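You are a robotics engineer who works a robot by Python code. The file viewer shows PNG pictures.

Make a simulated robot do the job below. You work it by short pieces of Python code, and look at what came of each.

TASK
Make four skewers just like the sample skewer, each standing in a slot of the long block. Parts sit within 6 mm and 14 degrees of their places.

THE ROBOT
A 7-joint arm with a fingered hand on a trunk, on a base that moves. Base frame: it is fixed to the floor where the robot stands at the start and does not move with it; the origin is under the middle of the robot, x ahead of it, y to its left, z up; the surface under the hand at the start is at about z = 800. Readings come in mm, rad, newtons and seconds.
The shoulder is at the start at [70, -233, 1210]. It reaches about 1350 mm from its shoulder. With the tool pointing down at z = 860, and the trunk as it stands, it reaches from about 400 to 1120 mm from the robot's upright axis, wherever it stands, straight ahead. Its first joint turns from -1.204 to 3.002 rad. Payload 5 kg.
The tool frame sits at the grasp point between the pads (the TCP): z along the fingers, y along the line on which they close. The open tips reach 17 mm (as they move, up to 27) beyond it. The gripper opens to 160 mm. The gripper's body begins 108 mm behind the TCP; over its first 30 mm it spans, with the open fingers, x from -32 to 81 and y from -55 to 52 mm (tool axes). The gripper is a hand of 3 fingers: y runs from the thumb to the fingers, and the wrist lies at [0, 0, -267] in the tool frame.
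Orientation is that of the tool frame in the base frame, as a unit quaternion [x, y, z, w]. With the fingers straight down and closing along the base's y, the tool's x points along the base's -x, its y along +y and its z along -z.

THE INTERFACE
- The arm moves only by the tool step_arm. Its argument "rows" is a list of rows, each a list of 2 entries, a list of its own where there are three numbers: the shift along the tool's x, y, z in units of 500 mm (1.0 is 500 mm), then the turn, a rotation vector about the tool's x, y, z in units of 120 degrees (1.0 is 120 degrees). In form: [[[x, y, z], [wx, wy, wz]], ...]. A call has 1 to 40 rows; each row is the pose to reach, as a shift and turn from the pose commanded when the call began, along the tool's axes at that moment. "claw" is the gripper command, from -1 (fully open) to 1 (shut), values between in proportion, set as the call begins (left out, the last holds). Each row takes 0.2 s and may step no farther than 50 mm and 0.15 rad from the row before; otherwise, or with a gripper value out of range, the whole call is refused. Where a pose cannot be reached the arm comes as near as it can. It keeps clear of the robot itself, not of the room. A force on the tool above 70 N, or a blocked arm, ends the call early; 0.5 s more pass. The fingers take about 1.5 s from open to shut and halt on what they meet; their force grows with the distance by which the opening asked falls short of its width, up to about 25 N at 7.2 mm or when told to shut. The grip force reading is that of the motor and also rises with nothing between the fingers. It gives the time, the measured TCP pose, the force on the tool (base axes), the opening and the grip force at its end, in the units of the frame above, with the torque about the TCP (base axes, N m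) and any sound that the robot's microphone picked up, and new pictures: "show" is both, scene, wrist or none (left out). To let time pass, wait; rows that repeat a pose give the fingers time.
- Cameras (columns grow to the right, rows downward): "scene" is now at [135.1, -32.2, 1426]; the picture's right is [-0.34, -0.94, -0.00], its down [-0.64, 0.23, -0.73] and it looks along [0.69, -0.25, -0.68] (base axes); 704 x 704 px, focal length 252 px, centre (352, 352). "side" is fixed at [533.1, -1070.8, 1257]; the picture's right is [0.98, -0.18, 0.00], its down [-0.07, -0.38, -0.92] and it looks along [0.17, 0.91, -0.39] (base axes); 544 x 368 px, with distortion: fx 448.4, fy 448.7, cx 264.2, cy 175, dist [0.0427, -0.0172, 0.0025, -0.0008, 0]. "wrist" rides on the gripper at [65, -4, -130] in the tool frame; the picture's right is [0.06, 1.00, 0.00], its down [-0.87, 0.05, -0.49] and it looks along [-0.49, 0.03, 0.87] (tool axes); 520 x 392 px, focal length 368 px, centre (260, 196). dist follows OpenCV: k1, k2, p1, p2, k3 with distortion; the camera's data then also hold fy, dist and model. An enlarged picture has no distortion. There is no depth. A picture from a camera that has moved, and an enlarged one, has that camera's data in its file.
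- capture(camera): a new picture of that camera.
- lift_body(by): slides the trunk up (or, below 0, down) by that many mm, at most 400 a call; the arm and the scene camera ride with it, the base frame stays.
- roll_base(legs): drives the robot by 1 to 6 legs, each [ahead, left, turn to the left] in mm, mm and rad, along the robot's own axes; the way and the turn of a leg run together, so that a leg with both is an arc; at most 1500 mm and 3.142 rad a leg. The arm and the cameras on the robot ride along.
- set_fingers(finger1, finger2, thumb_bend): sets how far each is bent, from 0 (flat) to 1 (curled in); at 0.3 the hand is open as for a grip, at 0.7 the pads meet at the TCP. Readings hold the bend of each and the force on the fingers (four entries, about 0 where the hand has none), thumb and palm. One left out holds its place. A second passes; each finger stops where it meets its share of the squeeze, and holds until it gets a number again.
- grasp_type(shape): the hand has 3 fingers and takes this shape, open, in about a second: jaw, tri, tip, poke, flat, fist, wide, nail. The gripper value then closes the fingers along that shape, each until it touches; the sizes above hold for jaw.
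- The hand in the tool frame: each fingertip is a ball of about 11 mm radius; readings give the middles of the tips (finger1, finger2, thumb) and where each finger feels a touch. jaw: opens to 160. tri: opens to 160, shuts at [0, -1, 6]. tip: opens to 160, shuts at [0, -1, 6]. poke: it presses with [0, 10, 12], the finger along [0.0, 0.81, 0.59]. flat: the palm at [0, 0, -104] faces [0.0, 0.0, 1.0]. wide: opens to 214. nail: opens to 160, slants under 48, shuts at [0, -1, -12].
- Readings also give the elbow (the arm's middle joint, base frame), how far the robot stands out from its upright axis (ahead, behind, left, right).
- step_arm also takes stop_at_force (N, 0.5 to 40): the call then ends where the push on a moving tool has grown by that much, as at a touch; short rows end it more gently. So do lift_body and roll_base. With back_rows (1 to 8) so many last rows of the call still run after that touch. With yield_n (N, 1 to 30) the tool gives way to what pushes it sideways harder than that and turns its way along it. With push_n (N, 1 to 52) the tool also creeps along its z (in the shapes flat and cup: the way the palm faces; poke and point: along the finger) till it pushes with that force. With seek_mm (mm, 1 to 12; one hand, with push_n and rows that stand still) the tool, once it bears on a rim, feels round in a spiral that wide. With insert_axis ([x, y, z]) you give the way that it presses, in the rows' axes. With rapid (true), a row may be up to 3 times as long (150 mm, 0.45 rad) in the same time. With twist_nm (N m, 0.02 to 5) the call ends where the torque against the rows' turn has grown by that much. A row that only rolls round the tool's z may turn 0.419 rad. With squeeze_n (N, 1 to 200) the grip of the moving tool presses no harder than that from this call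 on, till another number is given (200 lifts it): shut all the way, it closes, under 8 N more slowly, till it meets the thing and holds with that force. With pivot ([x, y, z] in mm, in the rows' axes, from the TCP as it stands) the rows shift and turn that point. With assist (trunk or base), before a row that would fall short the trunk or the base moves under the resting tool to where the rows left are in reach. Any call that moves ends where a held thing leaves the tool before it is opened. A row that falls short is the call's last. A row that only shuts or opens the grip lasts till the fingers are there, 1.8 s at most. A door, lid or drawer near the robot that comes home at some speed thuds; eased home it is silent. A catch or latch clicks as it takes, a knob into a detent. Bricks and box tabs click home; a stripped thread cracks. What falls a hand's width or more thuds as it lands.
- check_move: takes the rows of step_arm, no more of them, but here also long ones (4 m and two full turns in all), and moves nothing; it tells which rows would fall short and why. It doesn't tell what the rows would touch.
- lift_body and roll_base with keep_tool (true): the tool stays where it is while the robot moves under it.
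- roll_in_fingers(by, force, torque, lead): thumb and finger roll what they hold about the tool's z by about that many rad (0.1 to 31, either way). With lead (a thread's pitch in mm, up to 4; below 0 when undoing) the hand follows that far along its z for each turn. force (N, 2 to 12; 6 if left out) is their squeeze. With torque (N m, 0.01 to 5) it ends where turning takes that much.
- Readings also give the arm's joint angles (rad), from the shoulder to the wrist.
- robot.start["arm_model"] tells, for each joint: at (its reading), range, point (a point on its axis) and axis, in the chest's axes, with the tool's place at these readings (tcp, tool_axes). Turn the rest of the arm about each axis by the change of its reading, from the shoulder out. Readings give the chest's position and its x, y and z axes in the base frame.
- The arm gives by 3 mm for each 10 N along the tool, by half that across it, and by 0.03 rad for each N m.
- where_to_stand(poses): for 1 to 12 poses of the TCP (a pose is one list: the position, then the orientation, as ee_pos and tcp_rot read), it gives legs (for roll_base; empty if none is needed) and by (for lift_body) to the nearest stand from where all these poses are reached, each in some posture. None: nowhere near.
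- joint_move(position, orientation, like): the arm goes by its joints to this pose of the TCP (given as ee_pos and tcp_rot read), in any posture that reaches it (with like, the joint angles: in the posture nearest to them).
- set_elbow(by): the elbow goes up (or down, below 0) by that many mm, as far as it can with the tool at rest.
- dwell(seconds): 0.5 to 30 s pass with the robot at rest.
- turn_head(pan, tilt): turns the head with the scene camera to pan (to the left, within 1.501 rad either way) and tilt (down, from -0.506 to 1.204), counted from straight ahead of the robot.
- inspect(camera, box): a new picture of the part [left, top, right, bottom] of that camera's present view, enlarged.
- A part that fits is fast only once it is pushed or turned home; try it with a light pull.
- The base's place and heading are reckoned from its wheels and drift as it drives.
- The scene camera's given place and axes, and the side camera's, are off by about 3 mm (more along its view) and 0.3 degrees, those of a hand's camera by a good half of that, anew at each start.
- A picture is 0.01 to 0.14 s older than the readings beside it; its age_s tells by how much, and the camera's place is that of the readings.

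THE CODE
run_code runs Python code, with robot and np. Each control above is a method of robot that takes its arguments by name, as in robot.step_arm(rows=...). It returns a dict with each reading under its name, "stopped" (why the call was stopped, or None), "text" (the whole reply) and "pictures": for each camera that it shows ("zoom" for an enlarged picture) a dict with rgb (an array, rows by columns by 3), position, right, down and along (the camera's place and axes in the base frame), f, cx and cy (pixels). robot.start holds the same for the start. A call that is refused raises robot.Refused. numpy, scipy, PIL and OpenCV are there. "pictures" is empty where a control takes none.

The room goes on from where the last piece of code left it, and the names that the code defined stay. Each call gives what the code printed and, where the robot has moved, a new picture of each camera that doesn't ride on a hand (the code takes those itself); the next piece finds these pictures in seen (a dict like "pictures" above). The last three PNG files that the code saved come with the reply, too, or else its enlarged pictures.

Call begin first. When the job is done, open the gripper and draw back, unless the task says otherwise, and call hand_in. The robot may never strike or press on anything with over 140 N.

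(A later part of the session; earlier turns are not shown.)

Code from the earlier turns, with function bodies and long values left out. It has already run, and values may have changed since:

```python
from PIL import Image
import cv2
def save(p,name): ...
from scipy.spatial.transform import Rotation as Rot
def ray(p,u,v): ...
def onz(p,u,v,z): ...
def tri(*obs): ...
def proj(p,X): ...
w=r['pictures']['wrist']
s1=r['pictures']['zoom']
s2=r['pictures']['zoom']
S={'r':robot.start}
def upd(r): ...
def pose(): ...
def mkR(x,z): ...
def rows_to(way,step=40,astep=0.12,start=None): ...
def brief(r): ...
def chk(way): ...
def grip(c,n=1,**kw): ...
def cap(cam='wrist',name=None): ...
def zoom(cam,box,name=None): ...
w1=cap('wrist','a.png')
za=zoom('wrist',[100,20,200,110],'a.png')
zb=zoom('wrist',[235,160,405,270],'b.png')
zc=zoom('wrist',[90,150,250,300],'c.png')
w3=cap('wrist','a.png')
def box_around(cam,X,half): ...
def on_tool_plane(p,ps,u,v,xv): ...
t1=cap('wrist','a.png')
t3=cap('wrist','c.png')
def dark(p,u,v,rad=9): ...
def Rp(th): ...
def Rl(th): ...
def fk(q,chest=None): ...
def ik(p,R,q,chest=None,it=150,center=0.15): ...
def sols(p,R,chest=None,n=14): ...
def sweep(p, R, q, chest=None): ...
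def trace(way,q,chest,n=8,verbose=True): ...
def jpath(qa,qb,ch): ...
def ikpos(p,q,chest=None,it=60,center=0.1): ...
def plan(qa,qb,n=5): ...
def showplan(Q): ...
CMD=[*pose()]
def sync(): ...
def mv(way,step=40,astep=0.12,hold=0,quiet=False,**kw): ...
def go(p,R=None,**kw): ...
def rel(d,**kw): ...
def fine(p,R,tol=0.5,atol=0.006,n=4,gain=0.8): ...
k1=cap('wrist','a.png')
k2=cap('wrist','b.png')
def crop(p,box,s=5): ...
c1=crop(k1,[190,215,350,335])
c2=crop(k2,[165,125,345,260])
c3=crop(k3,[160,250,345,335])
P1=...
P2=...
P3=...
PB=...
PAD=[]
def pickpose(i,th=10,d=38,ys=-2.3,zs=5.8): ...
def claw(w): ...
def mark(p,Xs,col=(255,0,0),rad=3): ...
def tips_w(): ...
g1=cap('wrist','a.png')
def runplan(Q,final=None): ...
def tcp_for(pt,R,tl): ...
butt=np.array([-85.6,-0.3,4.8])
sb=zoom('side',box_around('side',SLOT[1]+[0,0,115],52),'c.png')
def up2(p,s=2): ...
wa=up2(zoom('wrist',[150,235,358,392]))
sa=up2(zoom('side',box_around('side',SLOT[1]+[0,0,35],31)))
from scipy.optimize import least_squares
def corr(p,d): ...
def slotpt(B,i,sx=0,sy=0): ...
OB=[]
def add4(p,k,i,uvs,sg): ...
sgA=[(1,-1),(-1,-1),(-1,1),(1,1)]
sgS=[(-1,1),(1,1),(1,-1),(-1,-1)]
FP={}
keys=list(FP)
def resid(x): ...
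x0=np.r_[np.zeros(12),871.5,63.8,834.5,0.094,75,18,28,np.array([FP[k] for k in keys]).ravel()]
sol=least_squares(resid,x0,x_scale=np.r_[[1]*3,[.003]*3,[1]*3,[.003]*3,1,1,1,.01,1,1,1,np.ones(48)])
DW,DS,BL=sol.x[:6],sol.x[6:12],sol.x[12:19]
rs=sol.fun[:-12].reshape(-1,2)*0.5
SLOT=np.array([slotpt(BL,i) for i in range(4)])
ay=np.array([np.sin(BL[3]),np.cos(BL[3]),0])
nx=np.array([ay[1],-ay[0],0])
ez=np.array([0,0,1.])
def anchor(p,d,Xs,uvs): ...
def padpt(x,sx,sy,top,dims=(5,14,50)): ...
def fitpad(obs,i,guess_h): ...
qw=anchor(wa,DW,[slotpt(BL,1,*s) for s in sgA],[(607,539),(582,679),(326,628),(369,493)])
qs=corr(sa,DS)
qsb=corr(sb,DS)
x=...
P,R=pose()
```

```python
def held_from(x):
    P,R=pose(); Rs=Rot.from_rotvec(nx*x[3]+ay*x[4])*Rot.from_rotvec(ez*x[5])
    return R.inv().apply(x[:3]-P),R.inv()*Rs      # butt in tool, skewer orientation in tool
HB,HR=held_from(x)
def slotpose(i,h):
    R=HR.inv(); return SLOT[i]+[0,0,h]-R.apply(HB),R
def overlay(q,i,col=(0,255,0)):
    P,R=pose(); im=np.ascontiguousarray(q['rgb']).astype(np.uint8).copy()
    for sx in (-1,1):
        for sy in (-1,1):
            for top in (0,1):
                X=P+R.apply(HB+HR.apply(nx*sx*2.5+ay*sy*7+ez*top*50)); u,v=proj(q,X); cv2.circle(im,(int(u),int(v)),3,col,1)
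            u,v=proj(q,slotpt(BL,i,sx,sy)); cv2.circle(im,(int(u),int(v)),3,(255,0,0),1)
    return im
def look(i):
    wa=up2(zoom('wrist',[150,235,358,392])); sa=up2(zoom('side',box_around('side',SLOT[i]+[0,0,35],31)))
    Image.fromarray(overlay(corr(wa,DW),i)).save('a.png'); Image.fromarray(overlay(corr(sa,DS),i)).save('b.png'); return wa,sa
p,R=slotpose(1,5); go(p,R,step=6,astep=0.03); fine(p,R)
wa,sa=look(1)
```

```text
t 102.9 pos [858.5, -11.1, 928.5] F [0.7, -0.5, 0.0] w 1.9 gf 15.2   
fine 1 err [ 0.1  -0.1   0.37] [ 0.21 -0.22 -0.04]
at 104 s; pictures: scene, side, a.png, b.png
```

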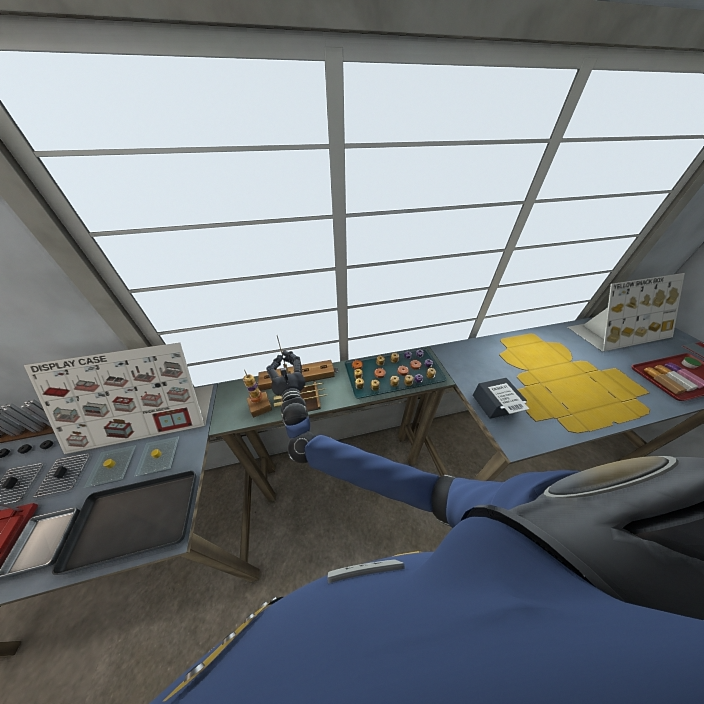

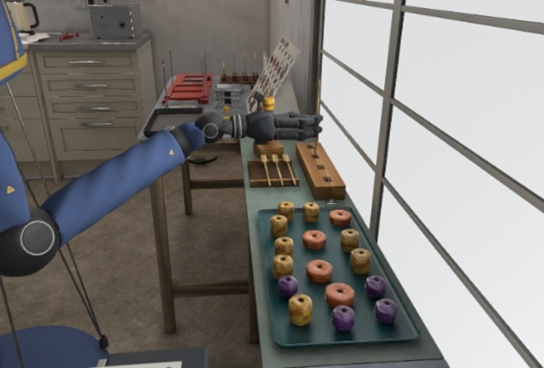

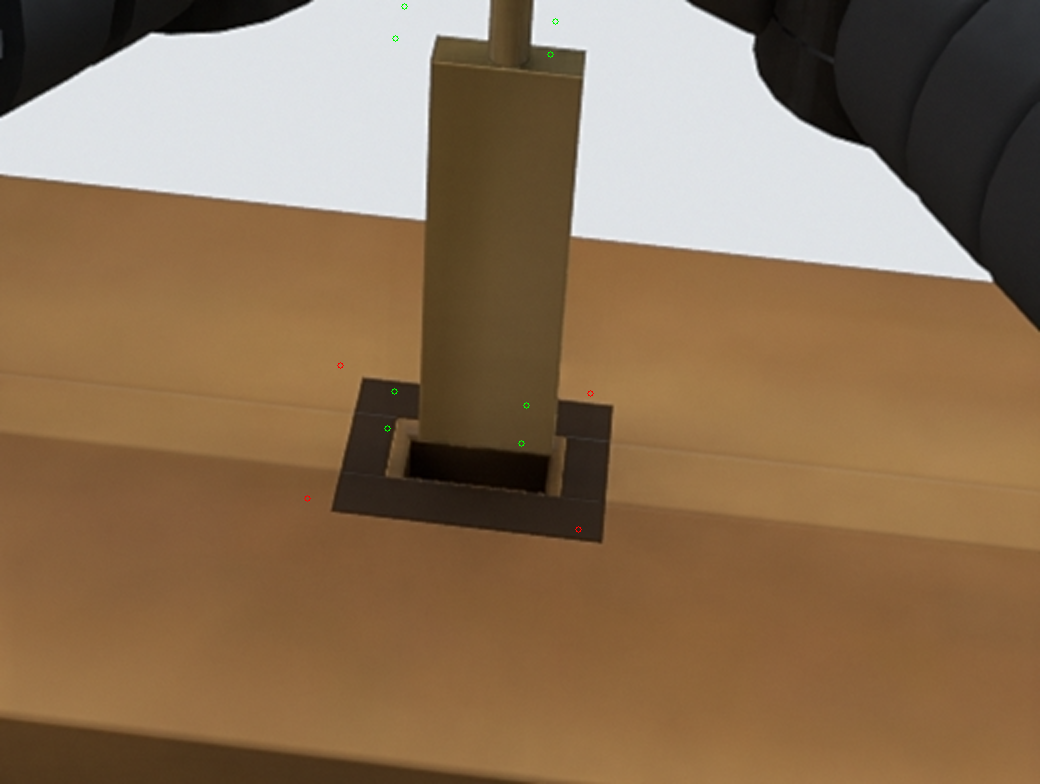

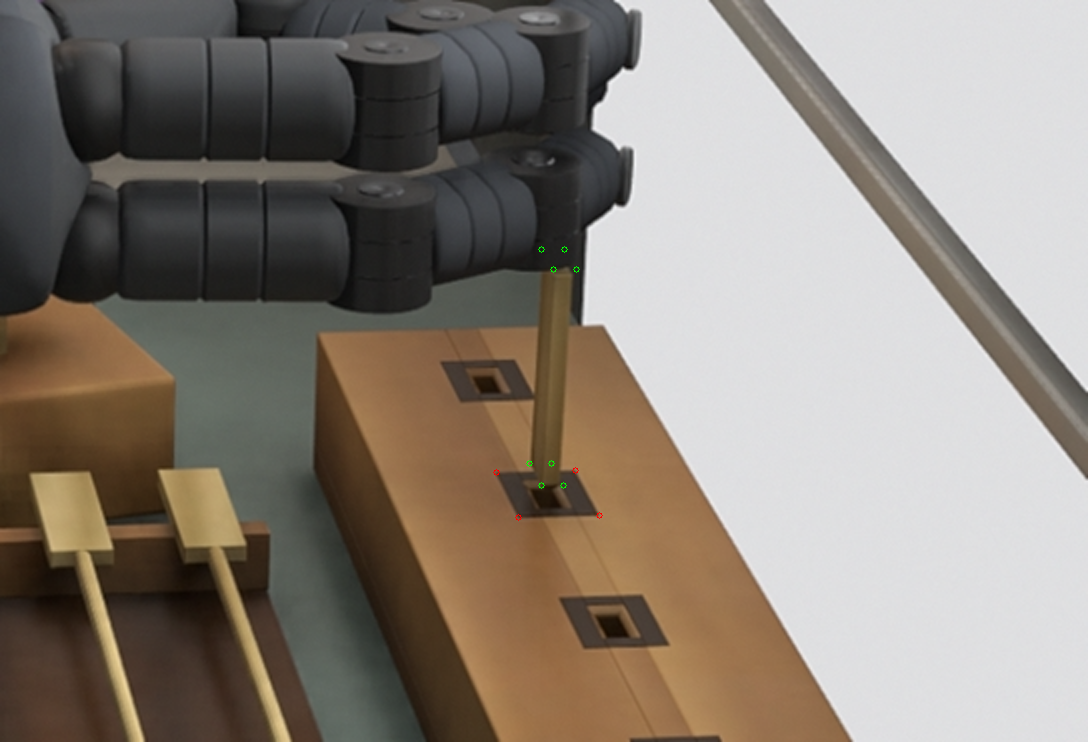

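```python
P,R=pose()
for q in (wa,cap('wrist')):
    print(R.inv().apply(q['position']-P),R.inv().apply(q['along'])*100,R.inv().apply(q['right'])*100)
rel(ay*0.9,hold=1)
z0=pose()[0][2]
r=rel([0,0,-12],step=1.5,stop_at_force=3,hold=1)
print('down',z0-pose()[0][2],r['wrist_torque'],r.get('touch'))
wa,sa=look(1)
```

```text
[  63.55   -2.76 -131.48] [-49.04   2.9   87.1 ] [ 6.06 99.82  0.08]
[  63.55   -2.76 -131.48] [-49.04   2.9   87.1 ] [ 6.06 99.82  0.08]
t 104.0 pos [857.6, -9.5, 929.0] F [1.2, 0.4, 0.5] w 1.9 gf 14.7   
t 106.0 pos [857.7, -10.6, 915.4] F [0.7, 0.0, 0.3] w 1.9 gf 15.0   
down 13.600000000000023 [0.02, 0.0, -0.01] [[14.5, 0.8, 4.2], [-15.3, 2.5, 4.5], [-0.4, -2.2, 5.6]]
at 106 s; pictures: scene, side, a.png, b.png
```

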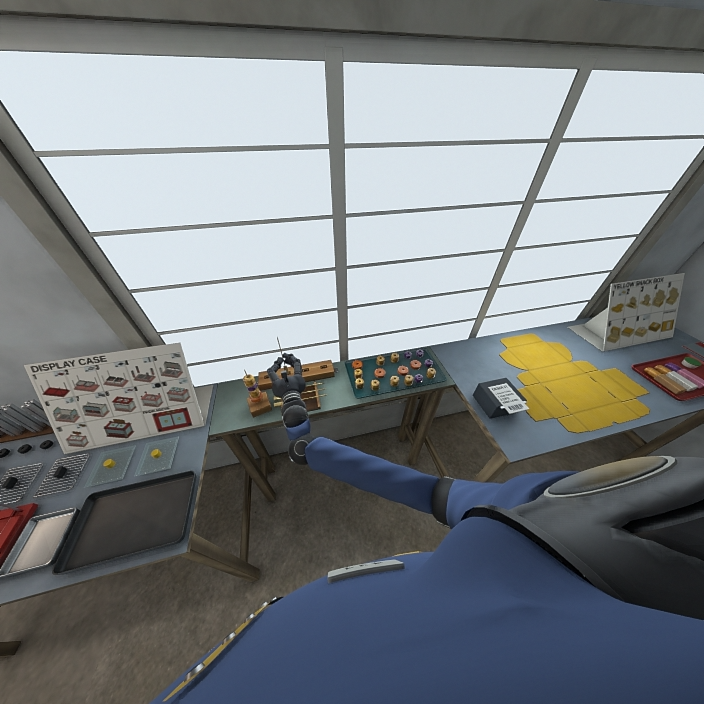

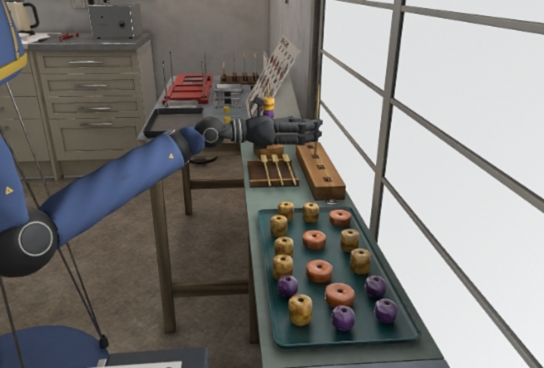

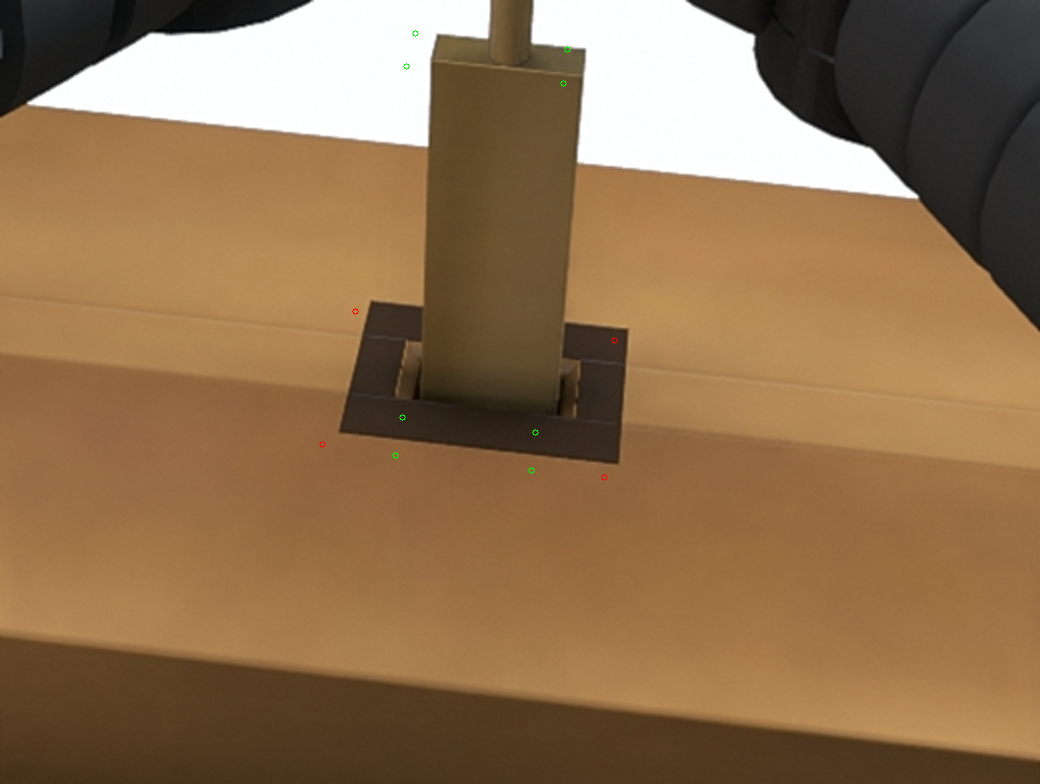

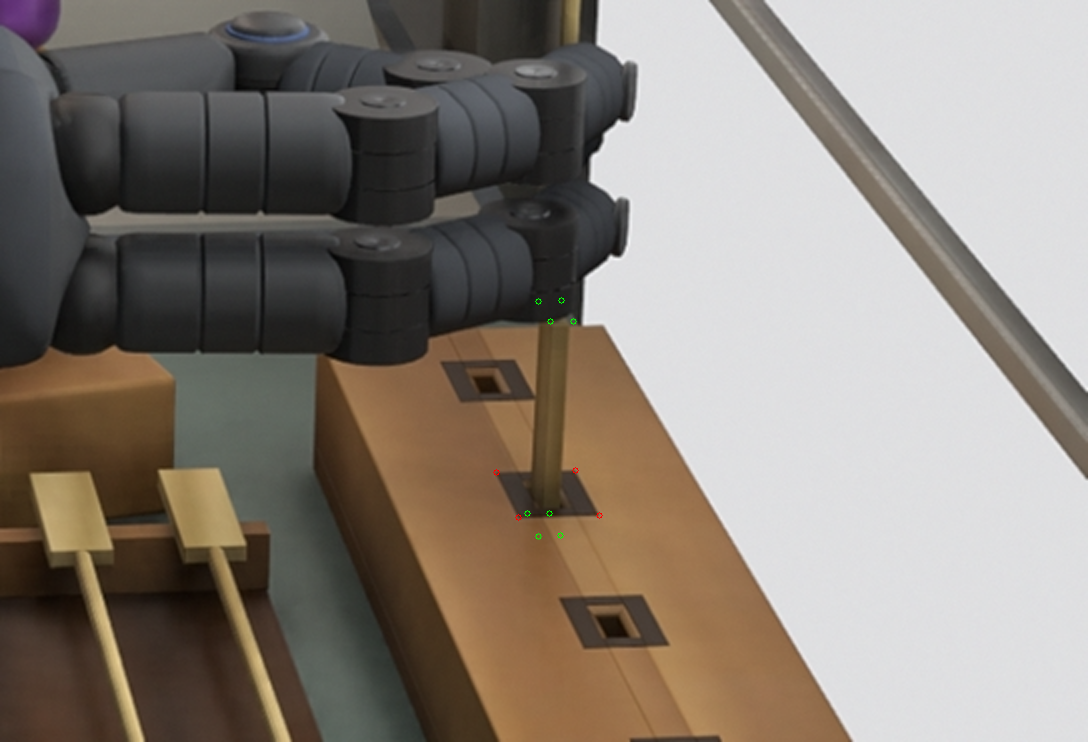

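```python
r=rel([0,0,-28],step=2,stop_at_force=3.5,hold=1)
P,R=pose(); print('butt depth',SLOT[1][2]-(P+R.apply(HB))[2],r['wrist_torque'],r.get('touch'))
wa,sa=look(1)
```

```text
t 109.1 pos [857.3, -10.2, 894.9] F [-0.1, 0.1, 2.6] w 1.9 gf 15.2 STOP: stopped in row 13: the force on the tool changed by as much as was asked; the commanded pose now lies on the row's line, as far along as the tool got 
butt depth 28.084381259659153 [-0.01, 0.0, 0.01] [[15.0, 0.7, 5.1], [-14.6, 1.8, 4.8], [-0.1, -1.8, 4.9]]
at 109 s; pictures: scene, side, a.png, b.png
```

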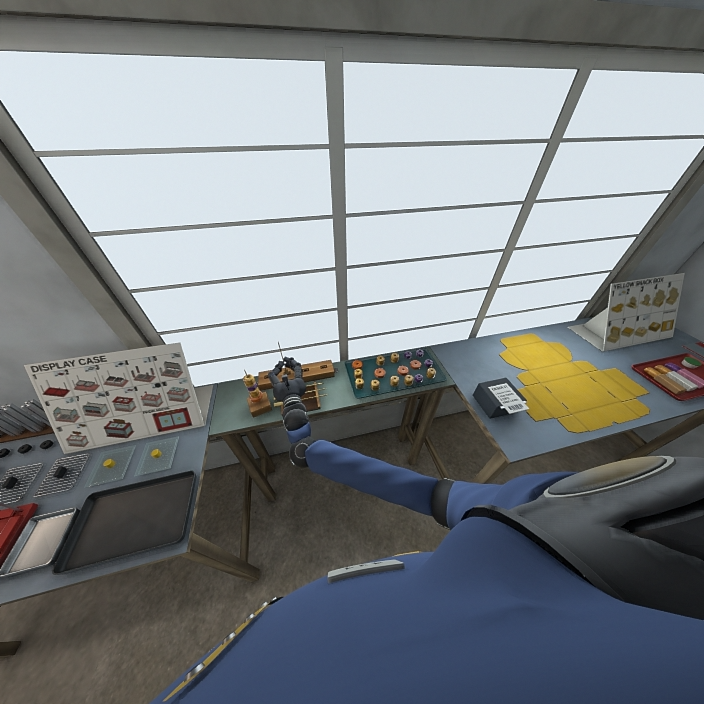

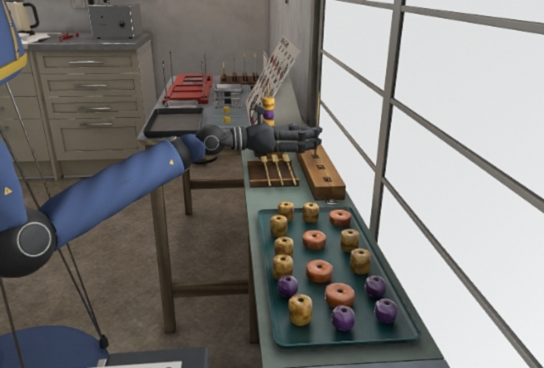

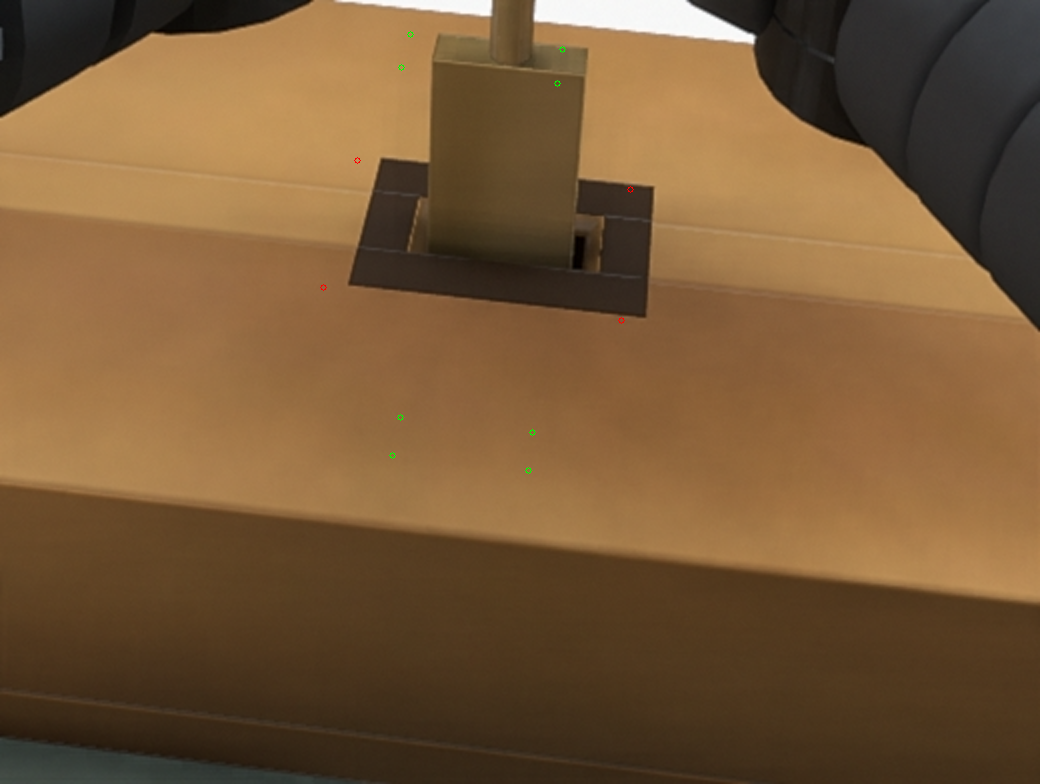

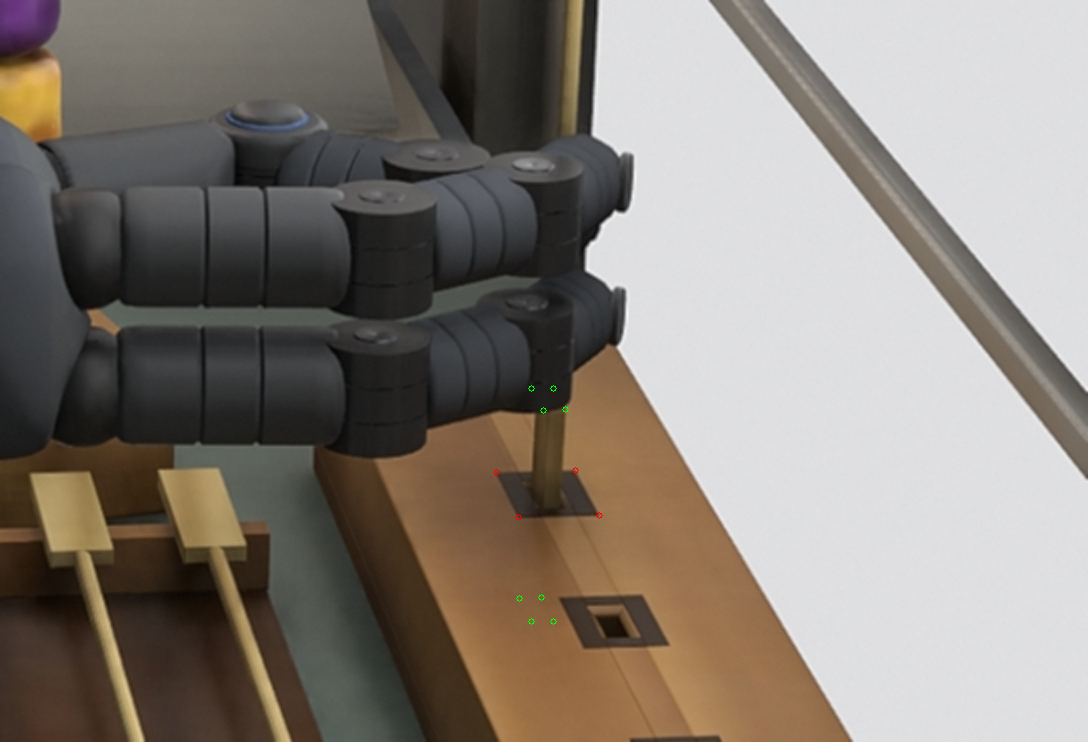

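```python
print('sample', tri((corr(k2,DW),*(np.array([217,292]))),(corr(k1,DW),237,354),(corr(w1,DW),248,303)), tri((corr(s1,DS),266,15),(s2,210,72)))
for nm,p,uvs in (('w1',w1,[(388,5),(320,300)]),('t1',t1,[(410,5),(318,390)])):
    print('table edge',[onz(corr(p,DW),*uv,800).round() for uv in uvs])
qn=np.array(S['r']['joint angles']); print(qn, fk(qn)[2].round())
for i in (1,0):
  for th in (45,55):
    R=Rl(th); p=SLOT[i]+[0,0,100]-R.apply([0,-1,4.5])
    for qg in (qn,[0.6,0.7,-1.0,1.7,0.3,-0.2,1.6]):
        q,e,el=ik(p,R,qg,center=0.02); P=fk(q)[2]
        print(i,th,q,'elbow',P[3].round(),'j5',P[4].round(),'j6',P[5].round())
```

```text
sample (array([756.8 , 103.49, 841.27]), [1.0, 2.9, 2.2]) (array([ 758.46,  105.6 , 1008.86]), [2.8, 2.8])
table edge [array([ 661., -111.,  800.]), array([691., 141., 800.])]
table edge [array([ 610., -613.,  800.]), array([ 654., -170.,  800.])]
[ 0.27  0.25 -0.92  1.73  0.9  -0.36  1.71] [[  68. -145. 1378.]
 [  68. -233. 1379.]
 [ 112. -275. 1222.]
 [ 238. -346.  854.]
 [ 500.  -11.  867.]
 [ 589.   -7.  900.]
 [ 644.   -7.  900.]]
1 45 [ 0.36  0.59 -0.79  1.79  0.03 -0.08  2.24] elbow [ 262. -526.  939.] j5 [ 584. -247.  929.] j6 [ 653. -184.  935.]
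1 45 [ 0.35  0.59 -0.78  1.79  0.03 -0.08  2.23] elbow [ 261. -525.  938.] j5 [ 584. -247.  929.] j6 [ 653. -184.  935.]
1 55 [ 0.41  0.63 -0.78  1.72 -0.13  0.09  2.3 ] elbow [ 283. -542.  960.] j5 [ 622. -285.  942.] j6 [ 687. -217.  935.]
1 55 [ 0.41  0.62 -0.77  1.72 -0.14  0.09  2.29] elbow [ 281. -541.  959.] j5 [ 622. -285.  942.] j6 [ 687. -217.  935.]
0 45 [ 0.39  0.48 -0.83  1.75  0.06 -0.14  2.18] elbow [ 287. -470.  918.] j5 [ 593. -174.  924.] j6 [ 660. -109.  935.]
0 45 [ 0.38  0.48 -0.82  1.75  0.04 -0.14  2.17] elbow [ 285. -468.  915.] j5 [ 593. -174.  924.] j6 [ 660. -109.  935.]
0 55 [ 0.44  0.52 -0.82  1.69 -0.12  0.02  2.25] elbow [ 308. -490.  939.] j5 [ 632. -214.  937.] j6 [ 694. -142.  935.]
0 55 [ 0.44  0.52 -0.8   1.69 -0.13  0.02  2.24] elbow [ 306. -487.  936.] j5 [ 632. -214.  937.] j6 [ 694. -142.  935.]
at 109 s; pictures: none, as the robot has not moved
```

```python
r=grip(claw(26),n=3)
sc=zoom('side',box_around('side',SLOT[1]+[0,0,90],45),'c.png')
def around(i,h,th,off=(0,-0.8,4.8)):
    R=Rl(th); return SLOT[i]+[0,0,h]-R.apply(off),R
way=[around(1,100,5)]+[around(1,100,t) for t in (15,25,35,45,55)]
chk(way)
r=mv(way,step=15,astep=0.06); fine(*way[-1]); print(S['r']['elbow'],S['r']['joint angles'])
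g3=cap('wrist','a.png')
sb=zoom('side',box_around('side',SLOT[1]+[0,0,90],45),'b.png')
```

```text
t 110.6 pos [857.3, -10.3, 894.4] F [-0.3, 0.3, -0.4] w 26.8 gf 0.2   
every row is in reach
fingertips at the last pose, as now bent (base frame): [[880.0, -25.0, 951.0], [880.0, -25.0, 921.0], [844.0, 5.0, 936.0]]
t 114.7 pos [858.9, -15.1, 935.2] F [0.4, 0.2, -0.9] w 26.9 gf 0.2   
fine 3 err [-0.68 -0.54  0.29] [0.07 0.03 0.05]
[309.5, -569.7, 995.2] [0.503, 0.691, -0.941, 1.742, -0.005, 0.077, 2.365]
at 117 s; pictures: scene, side, c.png, a.png, b.png
```

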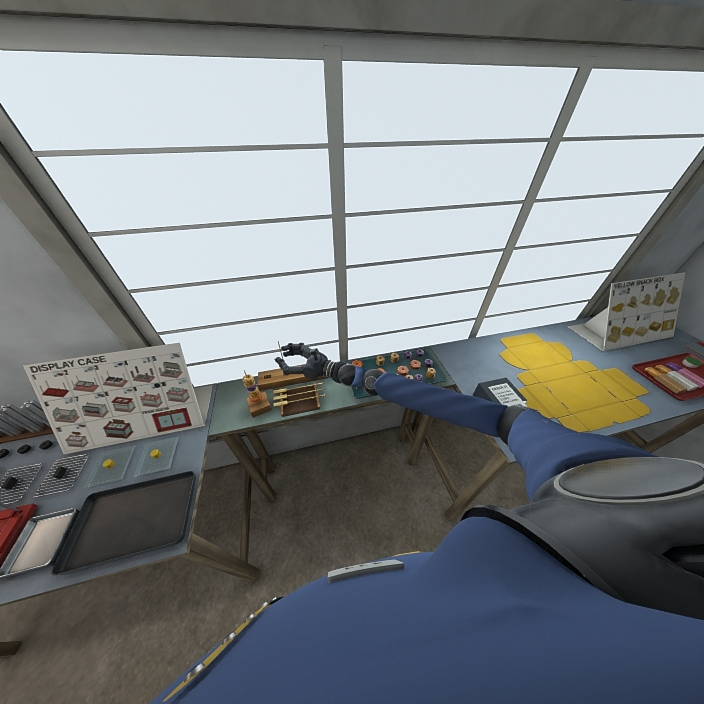

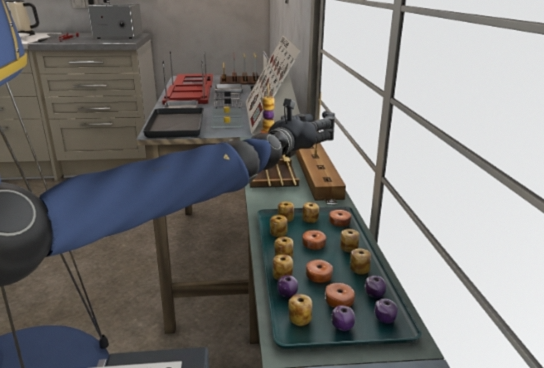

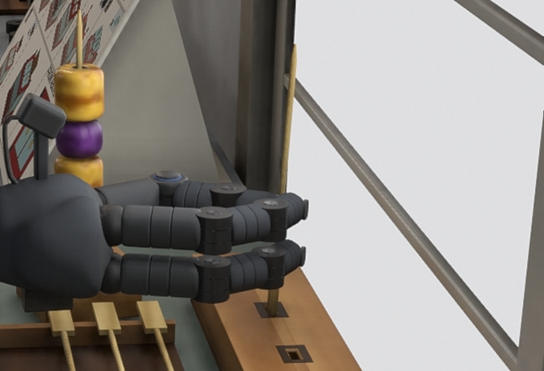

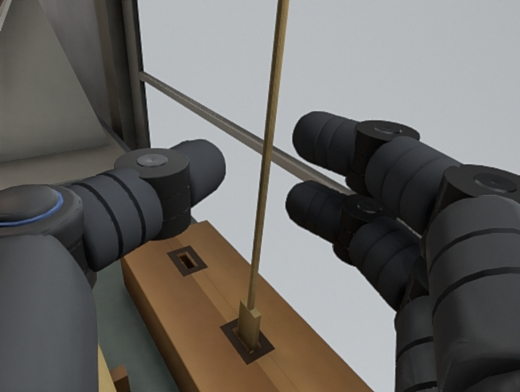

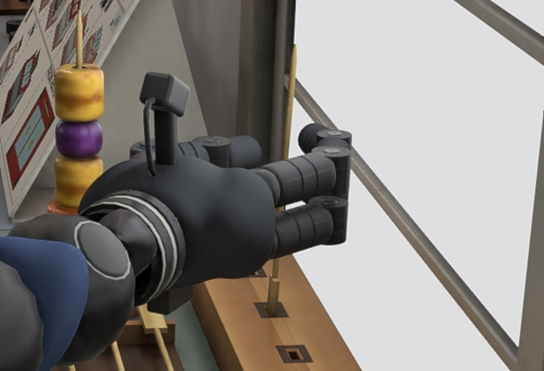

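```python
def wcam(p,ps=None):
    # wrist picture with the camera's place taken from the tool pose
    P,R=ps or pose(); q=dict(p)
    q['position']=P+R.apply(CAMP); q['right'],q['down'],q['along']=R.apply(CAMR.T); return q
CAMP=np.array([65,-4,-130.])
P,R=pose(); CAMR=np.array([R.inv().apply(g3[k]) for k in ('right','down','along')]).T; print(CAMR, R.inv().apply(g3['position']-P))
qg=anchor(g3,DW,[SLOT[1],SLOT[0]],[(248,340),(187.5,261)]); print(qg['cx'],qg['cy'])
qs=corr(sb,DS)
def fitline(obs,base):
    def f(x):
        o=[]
        for q,uv in obs:
            c,d=ray(q,*uv); b=base+[x[0],x[1],0]; a=np.array([x[2],x[3],1]); n=np.cross(a,d); n/=np.linalg.norm(n); o.append((c-b)@n)
        return np.r_[o,x[:2]/1.0]
    s=least_squares(f,np.zeros(4)); print('line',s.x[:2],np.degrees(s.x[2:]),s.fun); return s.x
L=fitline([(qg,(283,2)),(qg,(267,155)),(qg,(251.5,302)),(qs,(295,44)),(qs,(287,140)),(qs,(274.5,275))],SLOT[1])
X=SLOT[1]+[L[0],L[1],0]+100*np.array([L[2],L[3],1]); print(X,R.inv().apply(X-P))
```

```text
[[ 0.06 -0.87 -0.49]
 [ 1.    0.06  0.03]
 [ 0.   -0.49  0.87]] [  64.63   -4.   -130.8 ]
265.9101173434733 198.80583983006923
line [ 0.1  -0.02] [ 1.98 -0.13] [-0.   -0.01  0.04  0.16 -0.24 -0.05  0.1  -0.02]
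[865.07 -10.11 935.49] [0.29 1.9  6.06]
at 117 s; pictures: none, as the robot has not moved
```

```python
tilt=Rot.from_rotvec([0,L[2],0]); Rg=tilt*Rl(55); pg=X-Rg.apply([0,-0.8,4.8])
go(pg,Rg,hold=1); fine(pg,Rg,tol=0.7)
r=grip(claw(10),n=2); r=grip(1,n=3,squeeze_n=15); r=upd(robot.dwell(seconds=0.7)); print(r.get('touch'),r['finger forces'],r['ft_force'])
p,R=around(1,100,55); go(CMD[0]+p-pg,R,hold=1)
r=rel([0,0,42],step=4,stop_at_force=5)
fine(*around(1,142,55),tol=0.7)
g4=up2(zoom('wrist',[150,235,358,392])); save(g4,'a.png')
sb=up2(zoom('side',box_around('side',SLOT[1]+[0,0,110],52))); save(sb,'b.png')
```

```text
t 117.8 pos [862.3, -14.3, 935.5] F [0.3, 0.3, -0.6] w 26.9 gf 0.0   
fine 0 err [0.28 0.01 0.07] [-0.09  0.06  0.01]
t 119.5 pos [862.3, -14.3, 935.7] F [-0.3, -0.4, -0.5] w 10.4 gf 0.1   
t 120.5 pos [862.3, -14.3, 935.8] F [0.5, -0.3, 0.1] w 0.0 gf 15.3   
[[15.1, 2.1, 2.0], [-15.4, 1.7, 3.4], [0.3, -2.0, 3.8]] [6.1, 6.2, 0.0, 0.0, 12.9, 0.0] [0.1, -0.2, 0.3]
t 121.8 pos [859.6, -13.9, 934.4] F [-0.4, 0.6, -0.2] w 0.0 gf 15.0   
t 124.3 pos [860.1, -13.1, 976.2] F [-0.1, -0.5, 0.3] w 0.0 gf 14.9   
fine 3 err [ 0.02  0.16 -0.41] [-0.23 -0.46  0.05]
at 127 s; pictures: scene, side, a.png, b.png
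```

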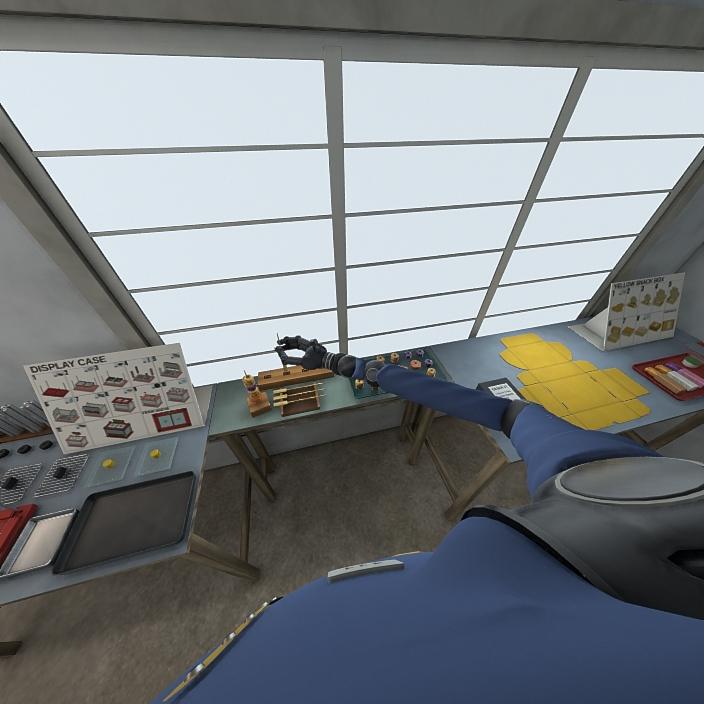

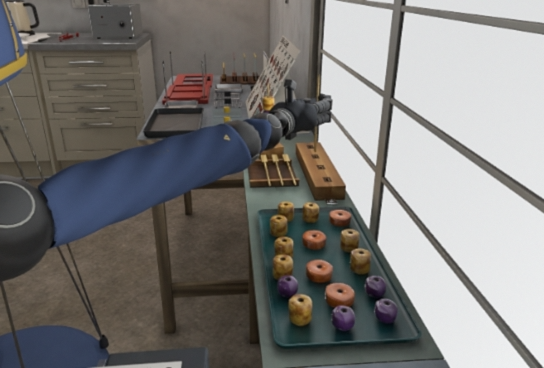

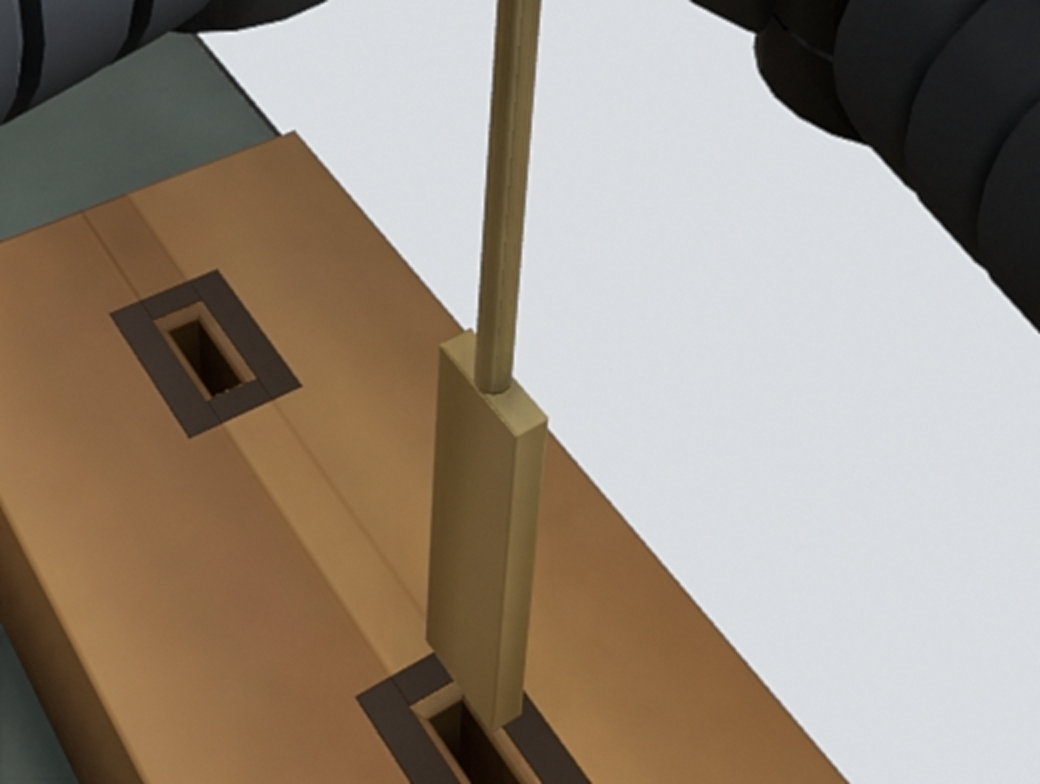

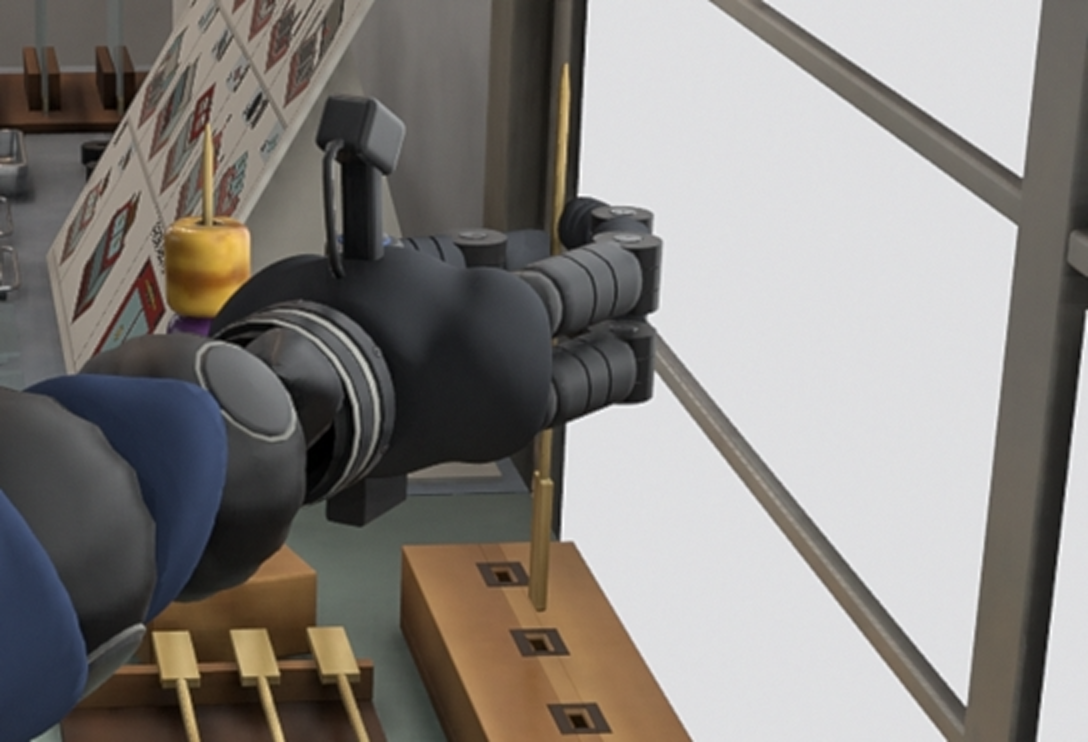

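```python
qw=anchor(g4,DW,[slotpt(BL,0,-1,1),slotpt(BL,0,1,1),slotpt(BL,0,1,-1),slotpt(BL,0,-1,-1),slotpt(BL,1,-1,1)],[(110,314),(218,269),(302,385),(189,438),(356,697)])
print([proj(qw,X) for X in [slotpt(BL,0,-1,1),slotpt(BL,0,1,1),slotpt(BL,0,1,-1),slotpt(BL,0,-1,-1),slotpt(BL,1,-1,1)]])
qs=corr(sb,DS)
x=fitpad([(qw,(-1,1,1),(441,346)),(qw,(1,1,1),(470,329)),(qw,(1,-1,1),(548,418)),(qw,(-1,-1,1),(517,436)),(qw,(-1,1,0),(426,639)),(qw,(-1,-1,0),(494,731)),(qw,(1,-1,0),(521,714)),
  (qs,(-1,-1,0),(537,611)),(qs,(1,-1,0),(546,609)),(qs,(0,0,4),(566,62))],1,14)
HB,HR=held_from(x); print(HB)
p,R=slotpose(0,14); chk([(p,R),(p-[0,0,45],R)])
r=go(p,R,step=12,stop_at_force=5)
p,R=slotpose(0,5); go(p,R,step=5); fine(p,R)
wa,sa=look(0)
```

```text
[array([110.1 , 313.15]), array([219.82, 268.36]), array([303.31, 385.  ]), array([188.42, 437.41]), array([353.35, 699.08])]
butt off (n,a,z) [-0.96 -0.1  15.29] tilt about n,a, yaw deg [ 2.57 -0.8   1.48] res 0.68
[-127.13   -0.51    4.58]
every row is in reach
fingertips at the last pose, as now bent (base frame): [[881.0, 64.0, 946.0], [880.0, 62.0, 917.0], [864.0, 75.0, 931.0]]
t 130.6 pos [868.7, 65.1, 977.1] F [-0.1, 0.8, -0.1] w 0.0 gf 14.4   
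t 131.4 pos [869.2, 65.3, 967.6] F [-0.6, -0.2, -0.3] w 0.0 gf 15.1   
fine 3 err [-0.29 -0.43 -0.61] [ 0.12  0.29 -0.19]
at 133 s; pictures: scene, side, a.png, b.png
```

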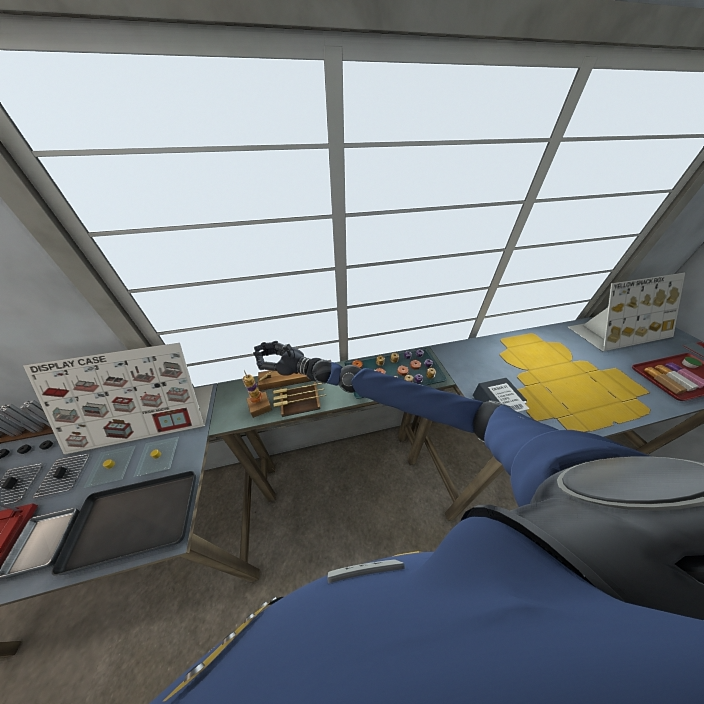

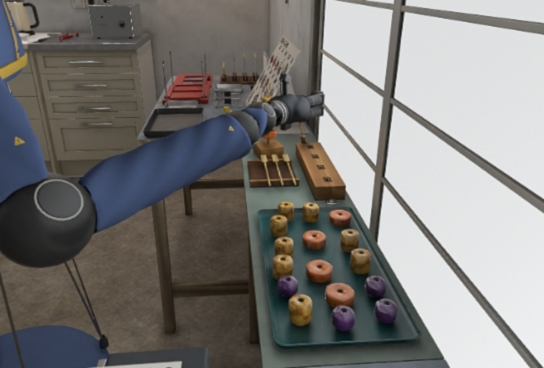

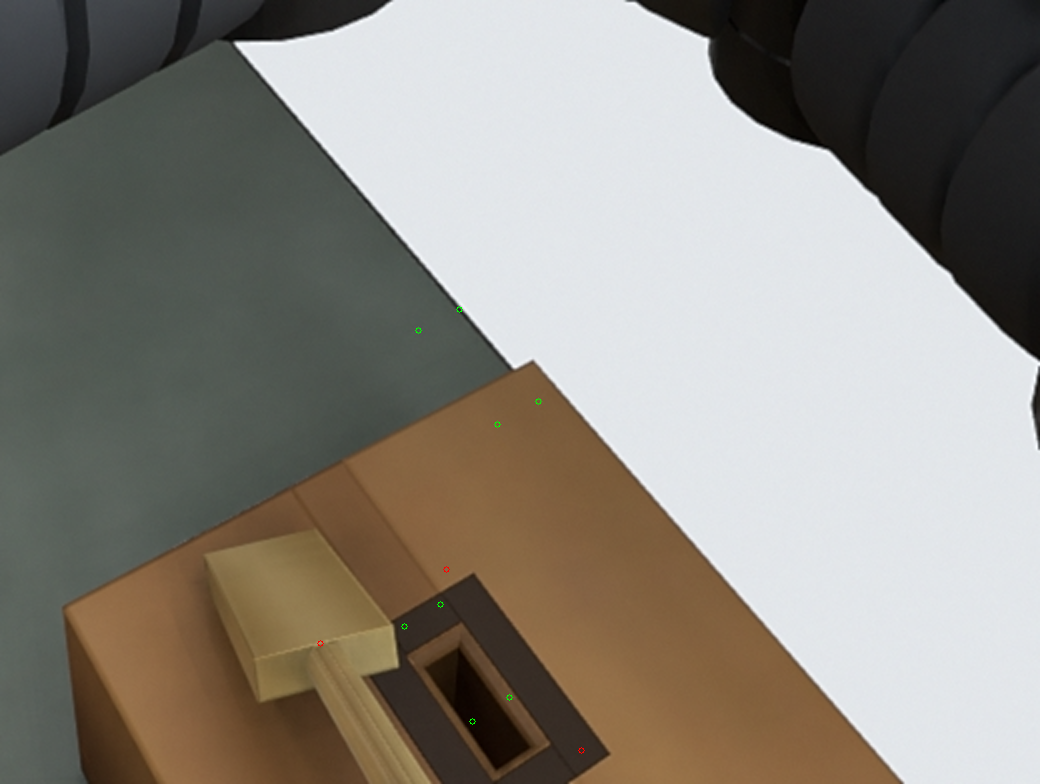

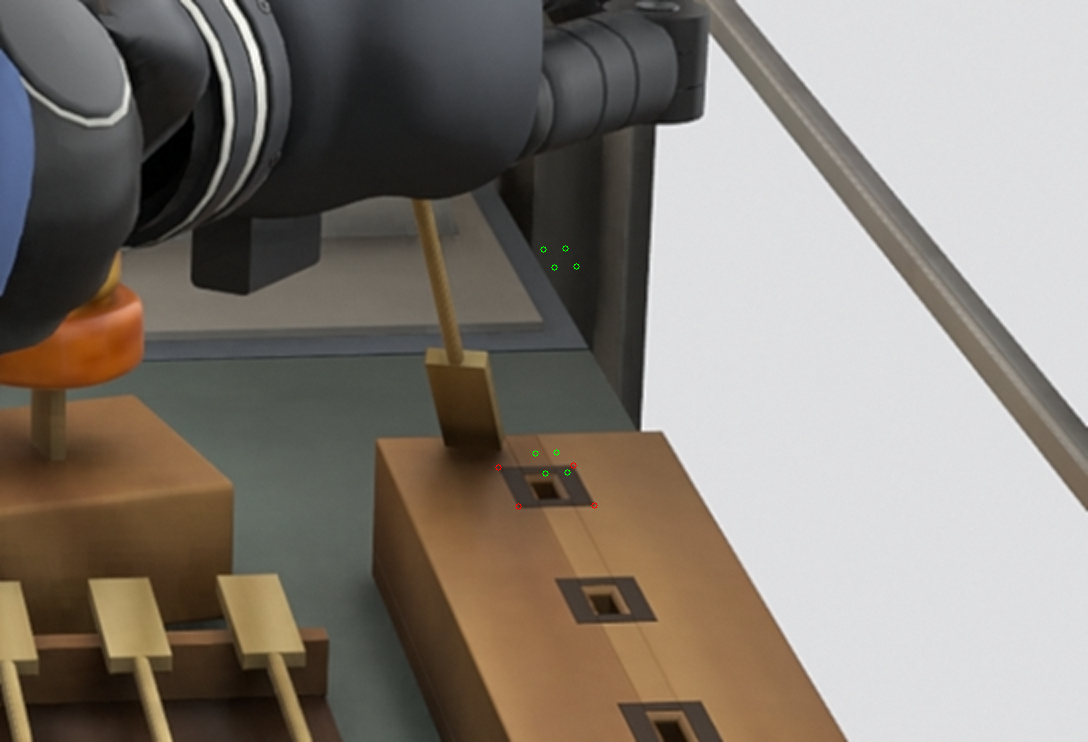

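```python
r=S['r']; print(r['text'])
e1=cap('wrist'); save(up2(e1),'a.png')
sc=cap('scene'); u,v=proj(sc,[835,30,920]); e2=zoom('scene',[u-59,v-59,u+59,v+59],'b.png')
e3=up2(zoom('side',box_around('side',[820,20,930],52))); save(e3,'c.png')
```

```text
time_s: 133.4
ee_pos: [869.6, 66.4, 968.3]
tcp_rot: [0.658, 0.299, 0.632, -0.279]
ft_force: [0.0, -0.2, 0.6]
wrist_torque: [-0.02, 0.01, 0.01]
width: 0.0
finger_force: 15.6
shape: jaw
bend: [0.72, 0.72, 0.71]
finger forces: [0.1, 0.0, 0.1, 0.1, 0.1, 0.0]
fingertips: [[14.5, 4.5, 4.6], [-14.6, 4.4, 4.6], [-0.3, -6.9, 2.8]]
joint angles: [0.564, 0.593, -0.97, 1.777, -0.028, -0.117, 2.344]
elbow: [345.7, -521.9, 981.9]
joints allow a turn about the tool's z of: [1.222, -5.934]
trunk travel left (down, up): [-768.0, 172.0]
robot x, y, heading: [-1.9, -3.5, 0.002]
stands out: [896.0, 280.0, 280.0, 623.0]
chest position: [5.1, -4.9, 1379.3]
chest axes: [[1.0, 0.0, -0.0039], [0.0, 1.0, 0.0035], [0.0039, -0.0035, 1.0]]
head pan, tilt: [-0.344, 0.747]
at 133 s; pictures: a.png, b.png, c.png
```

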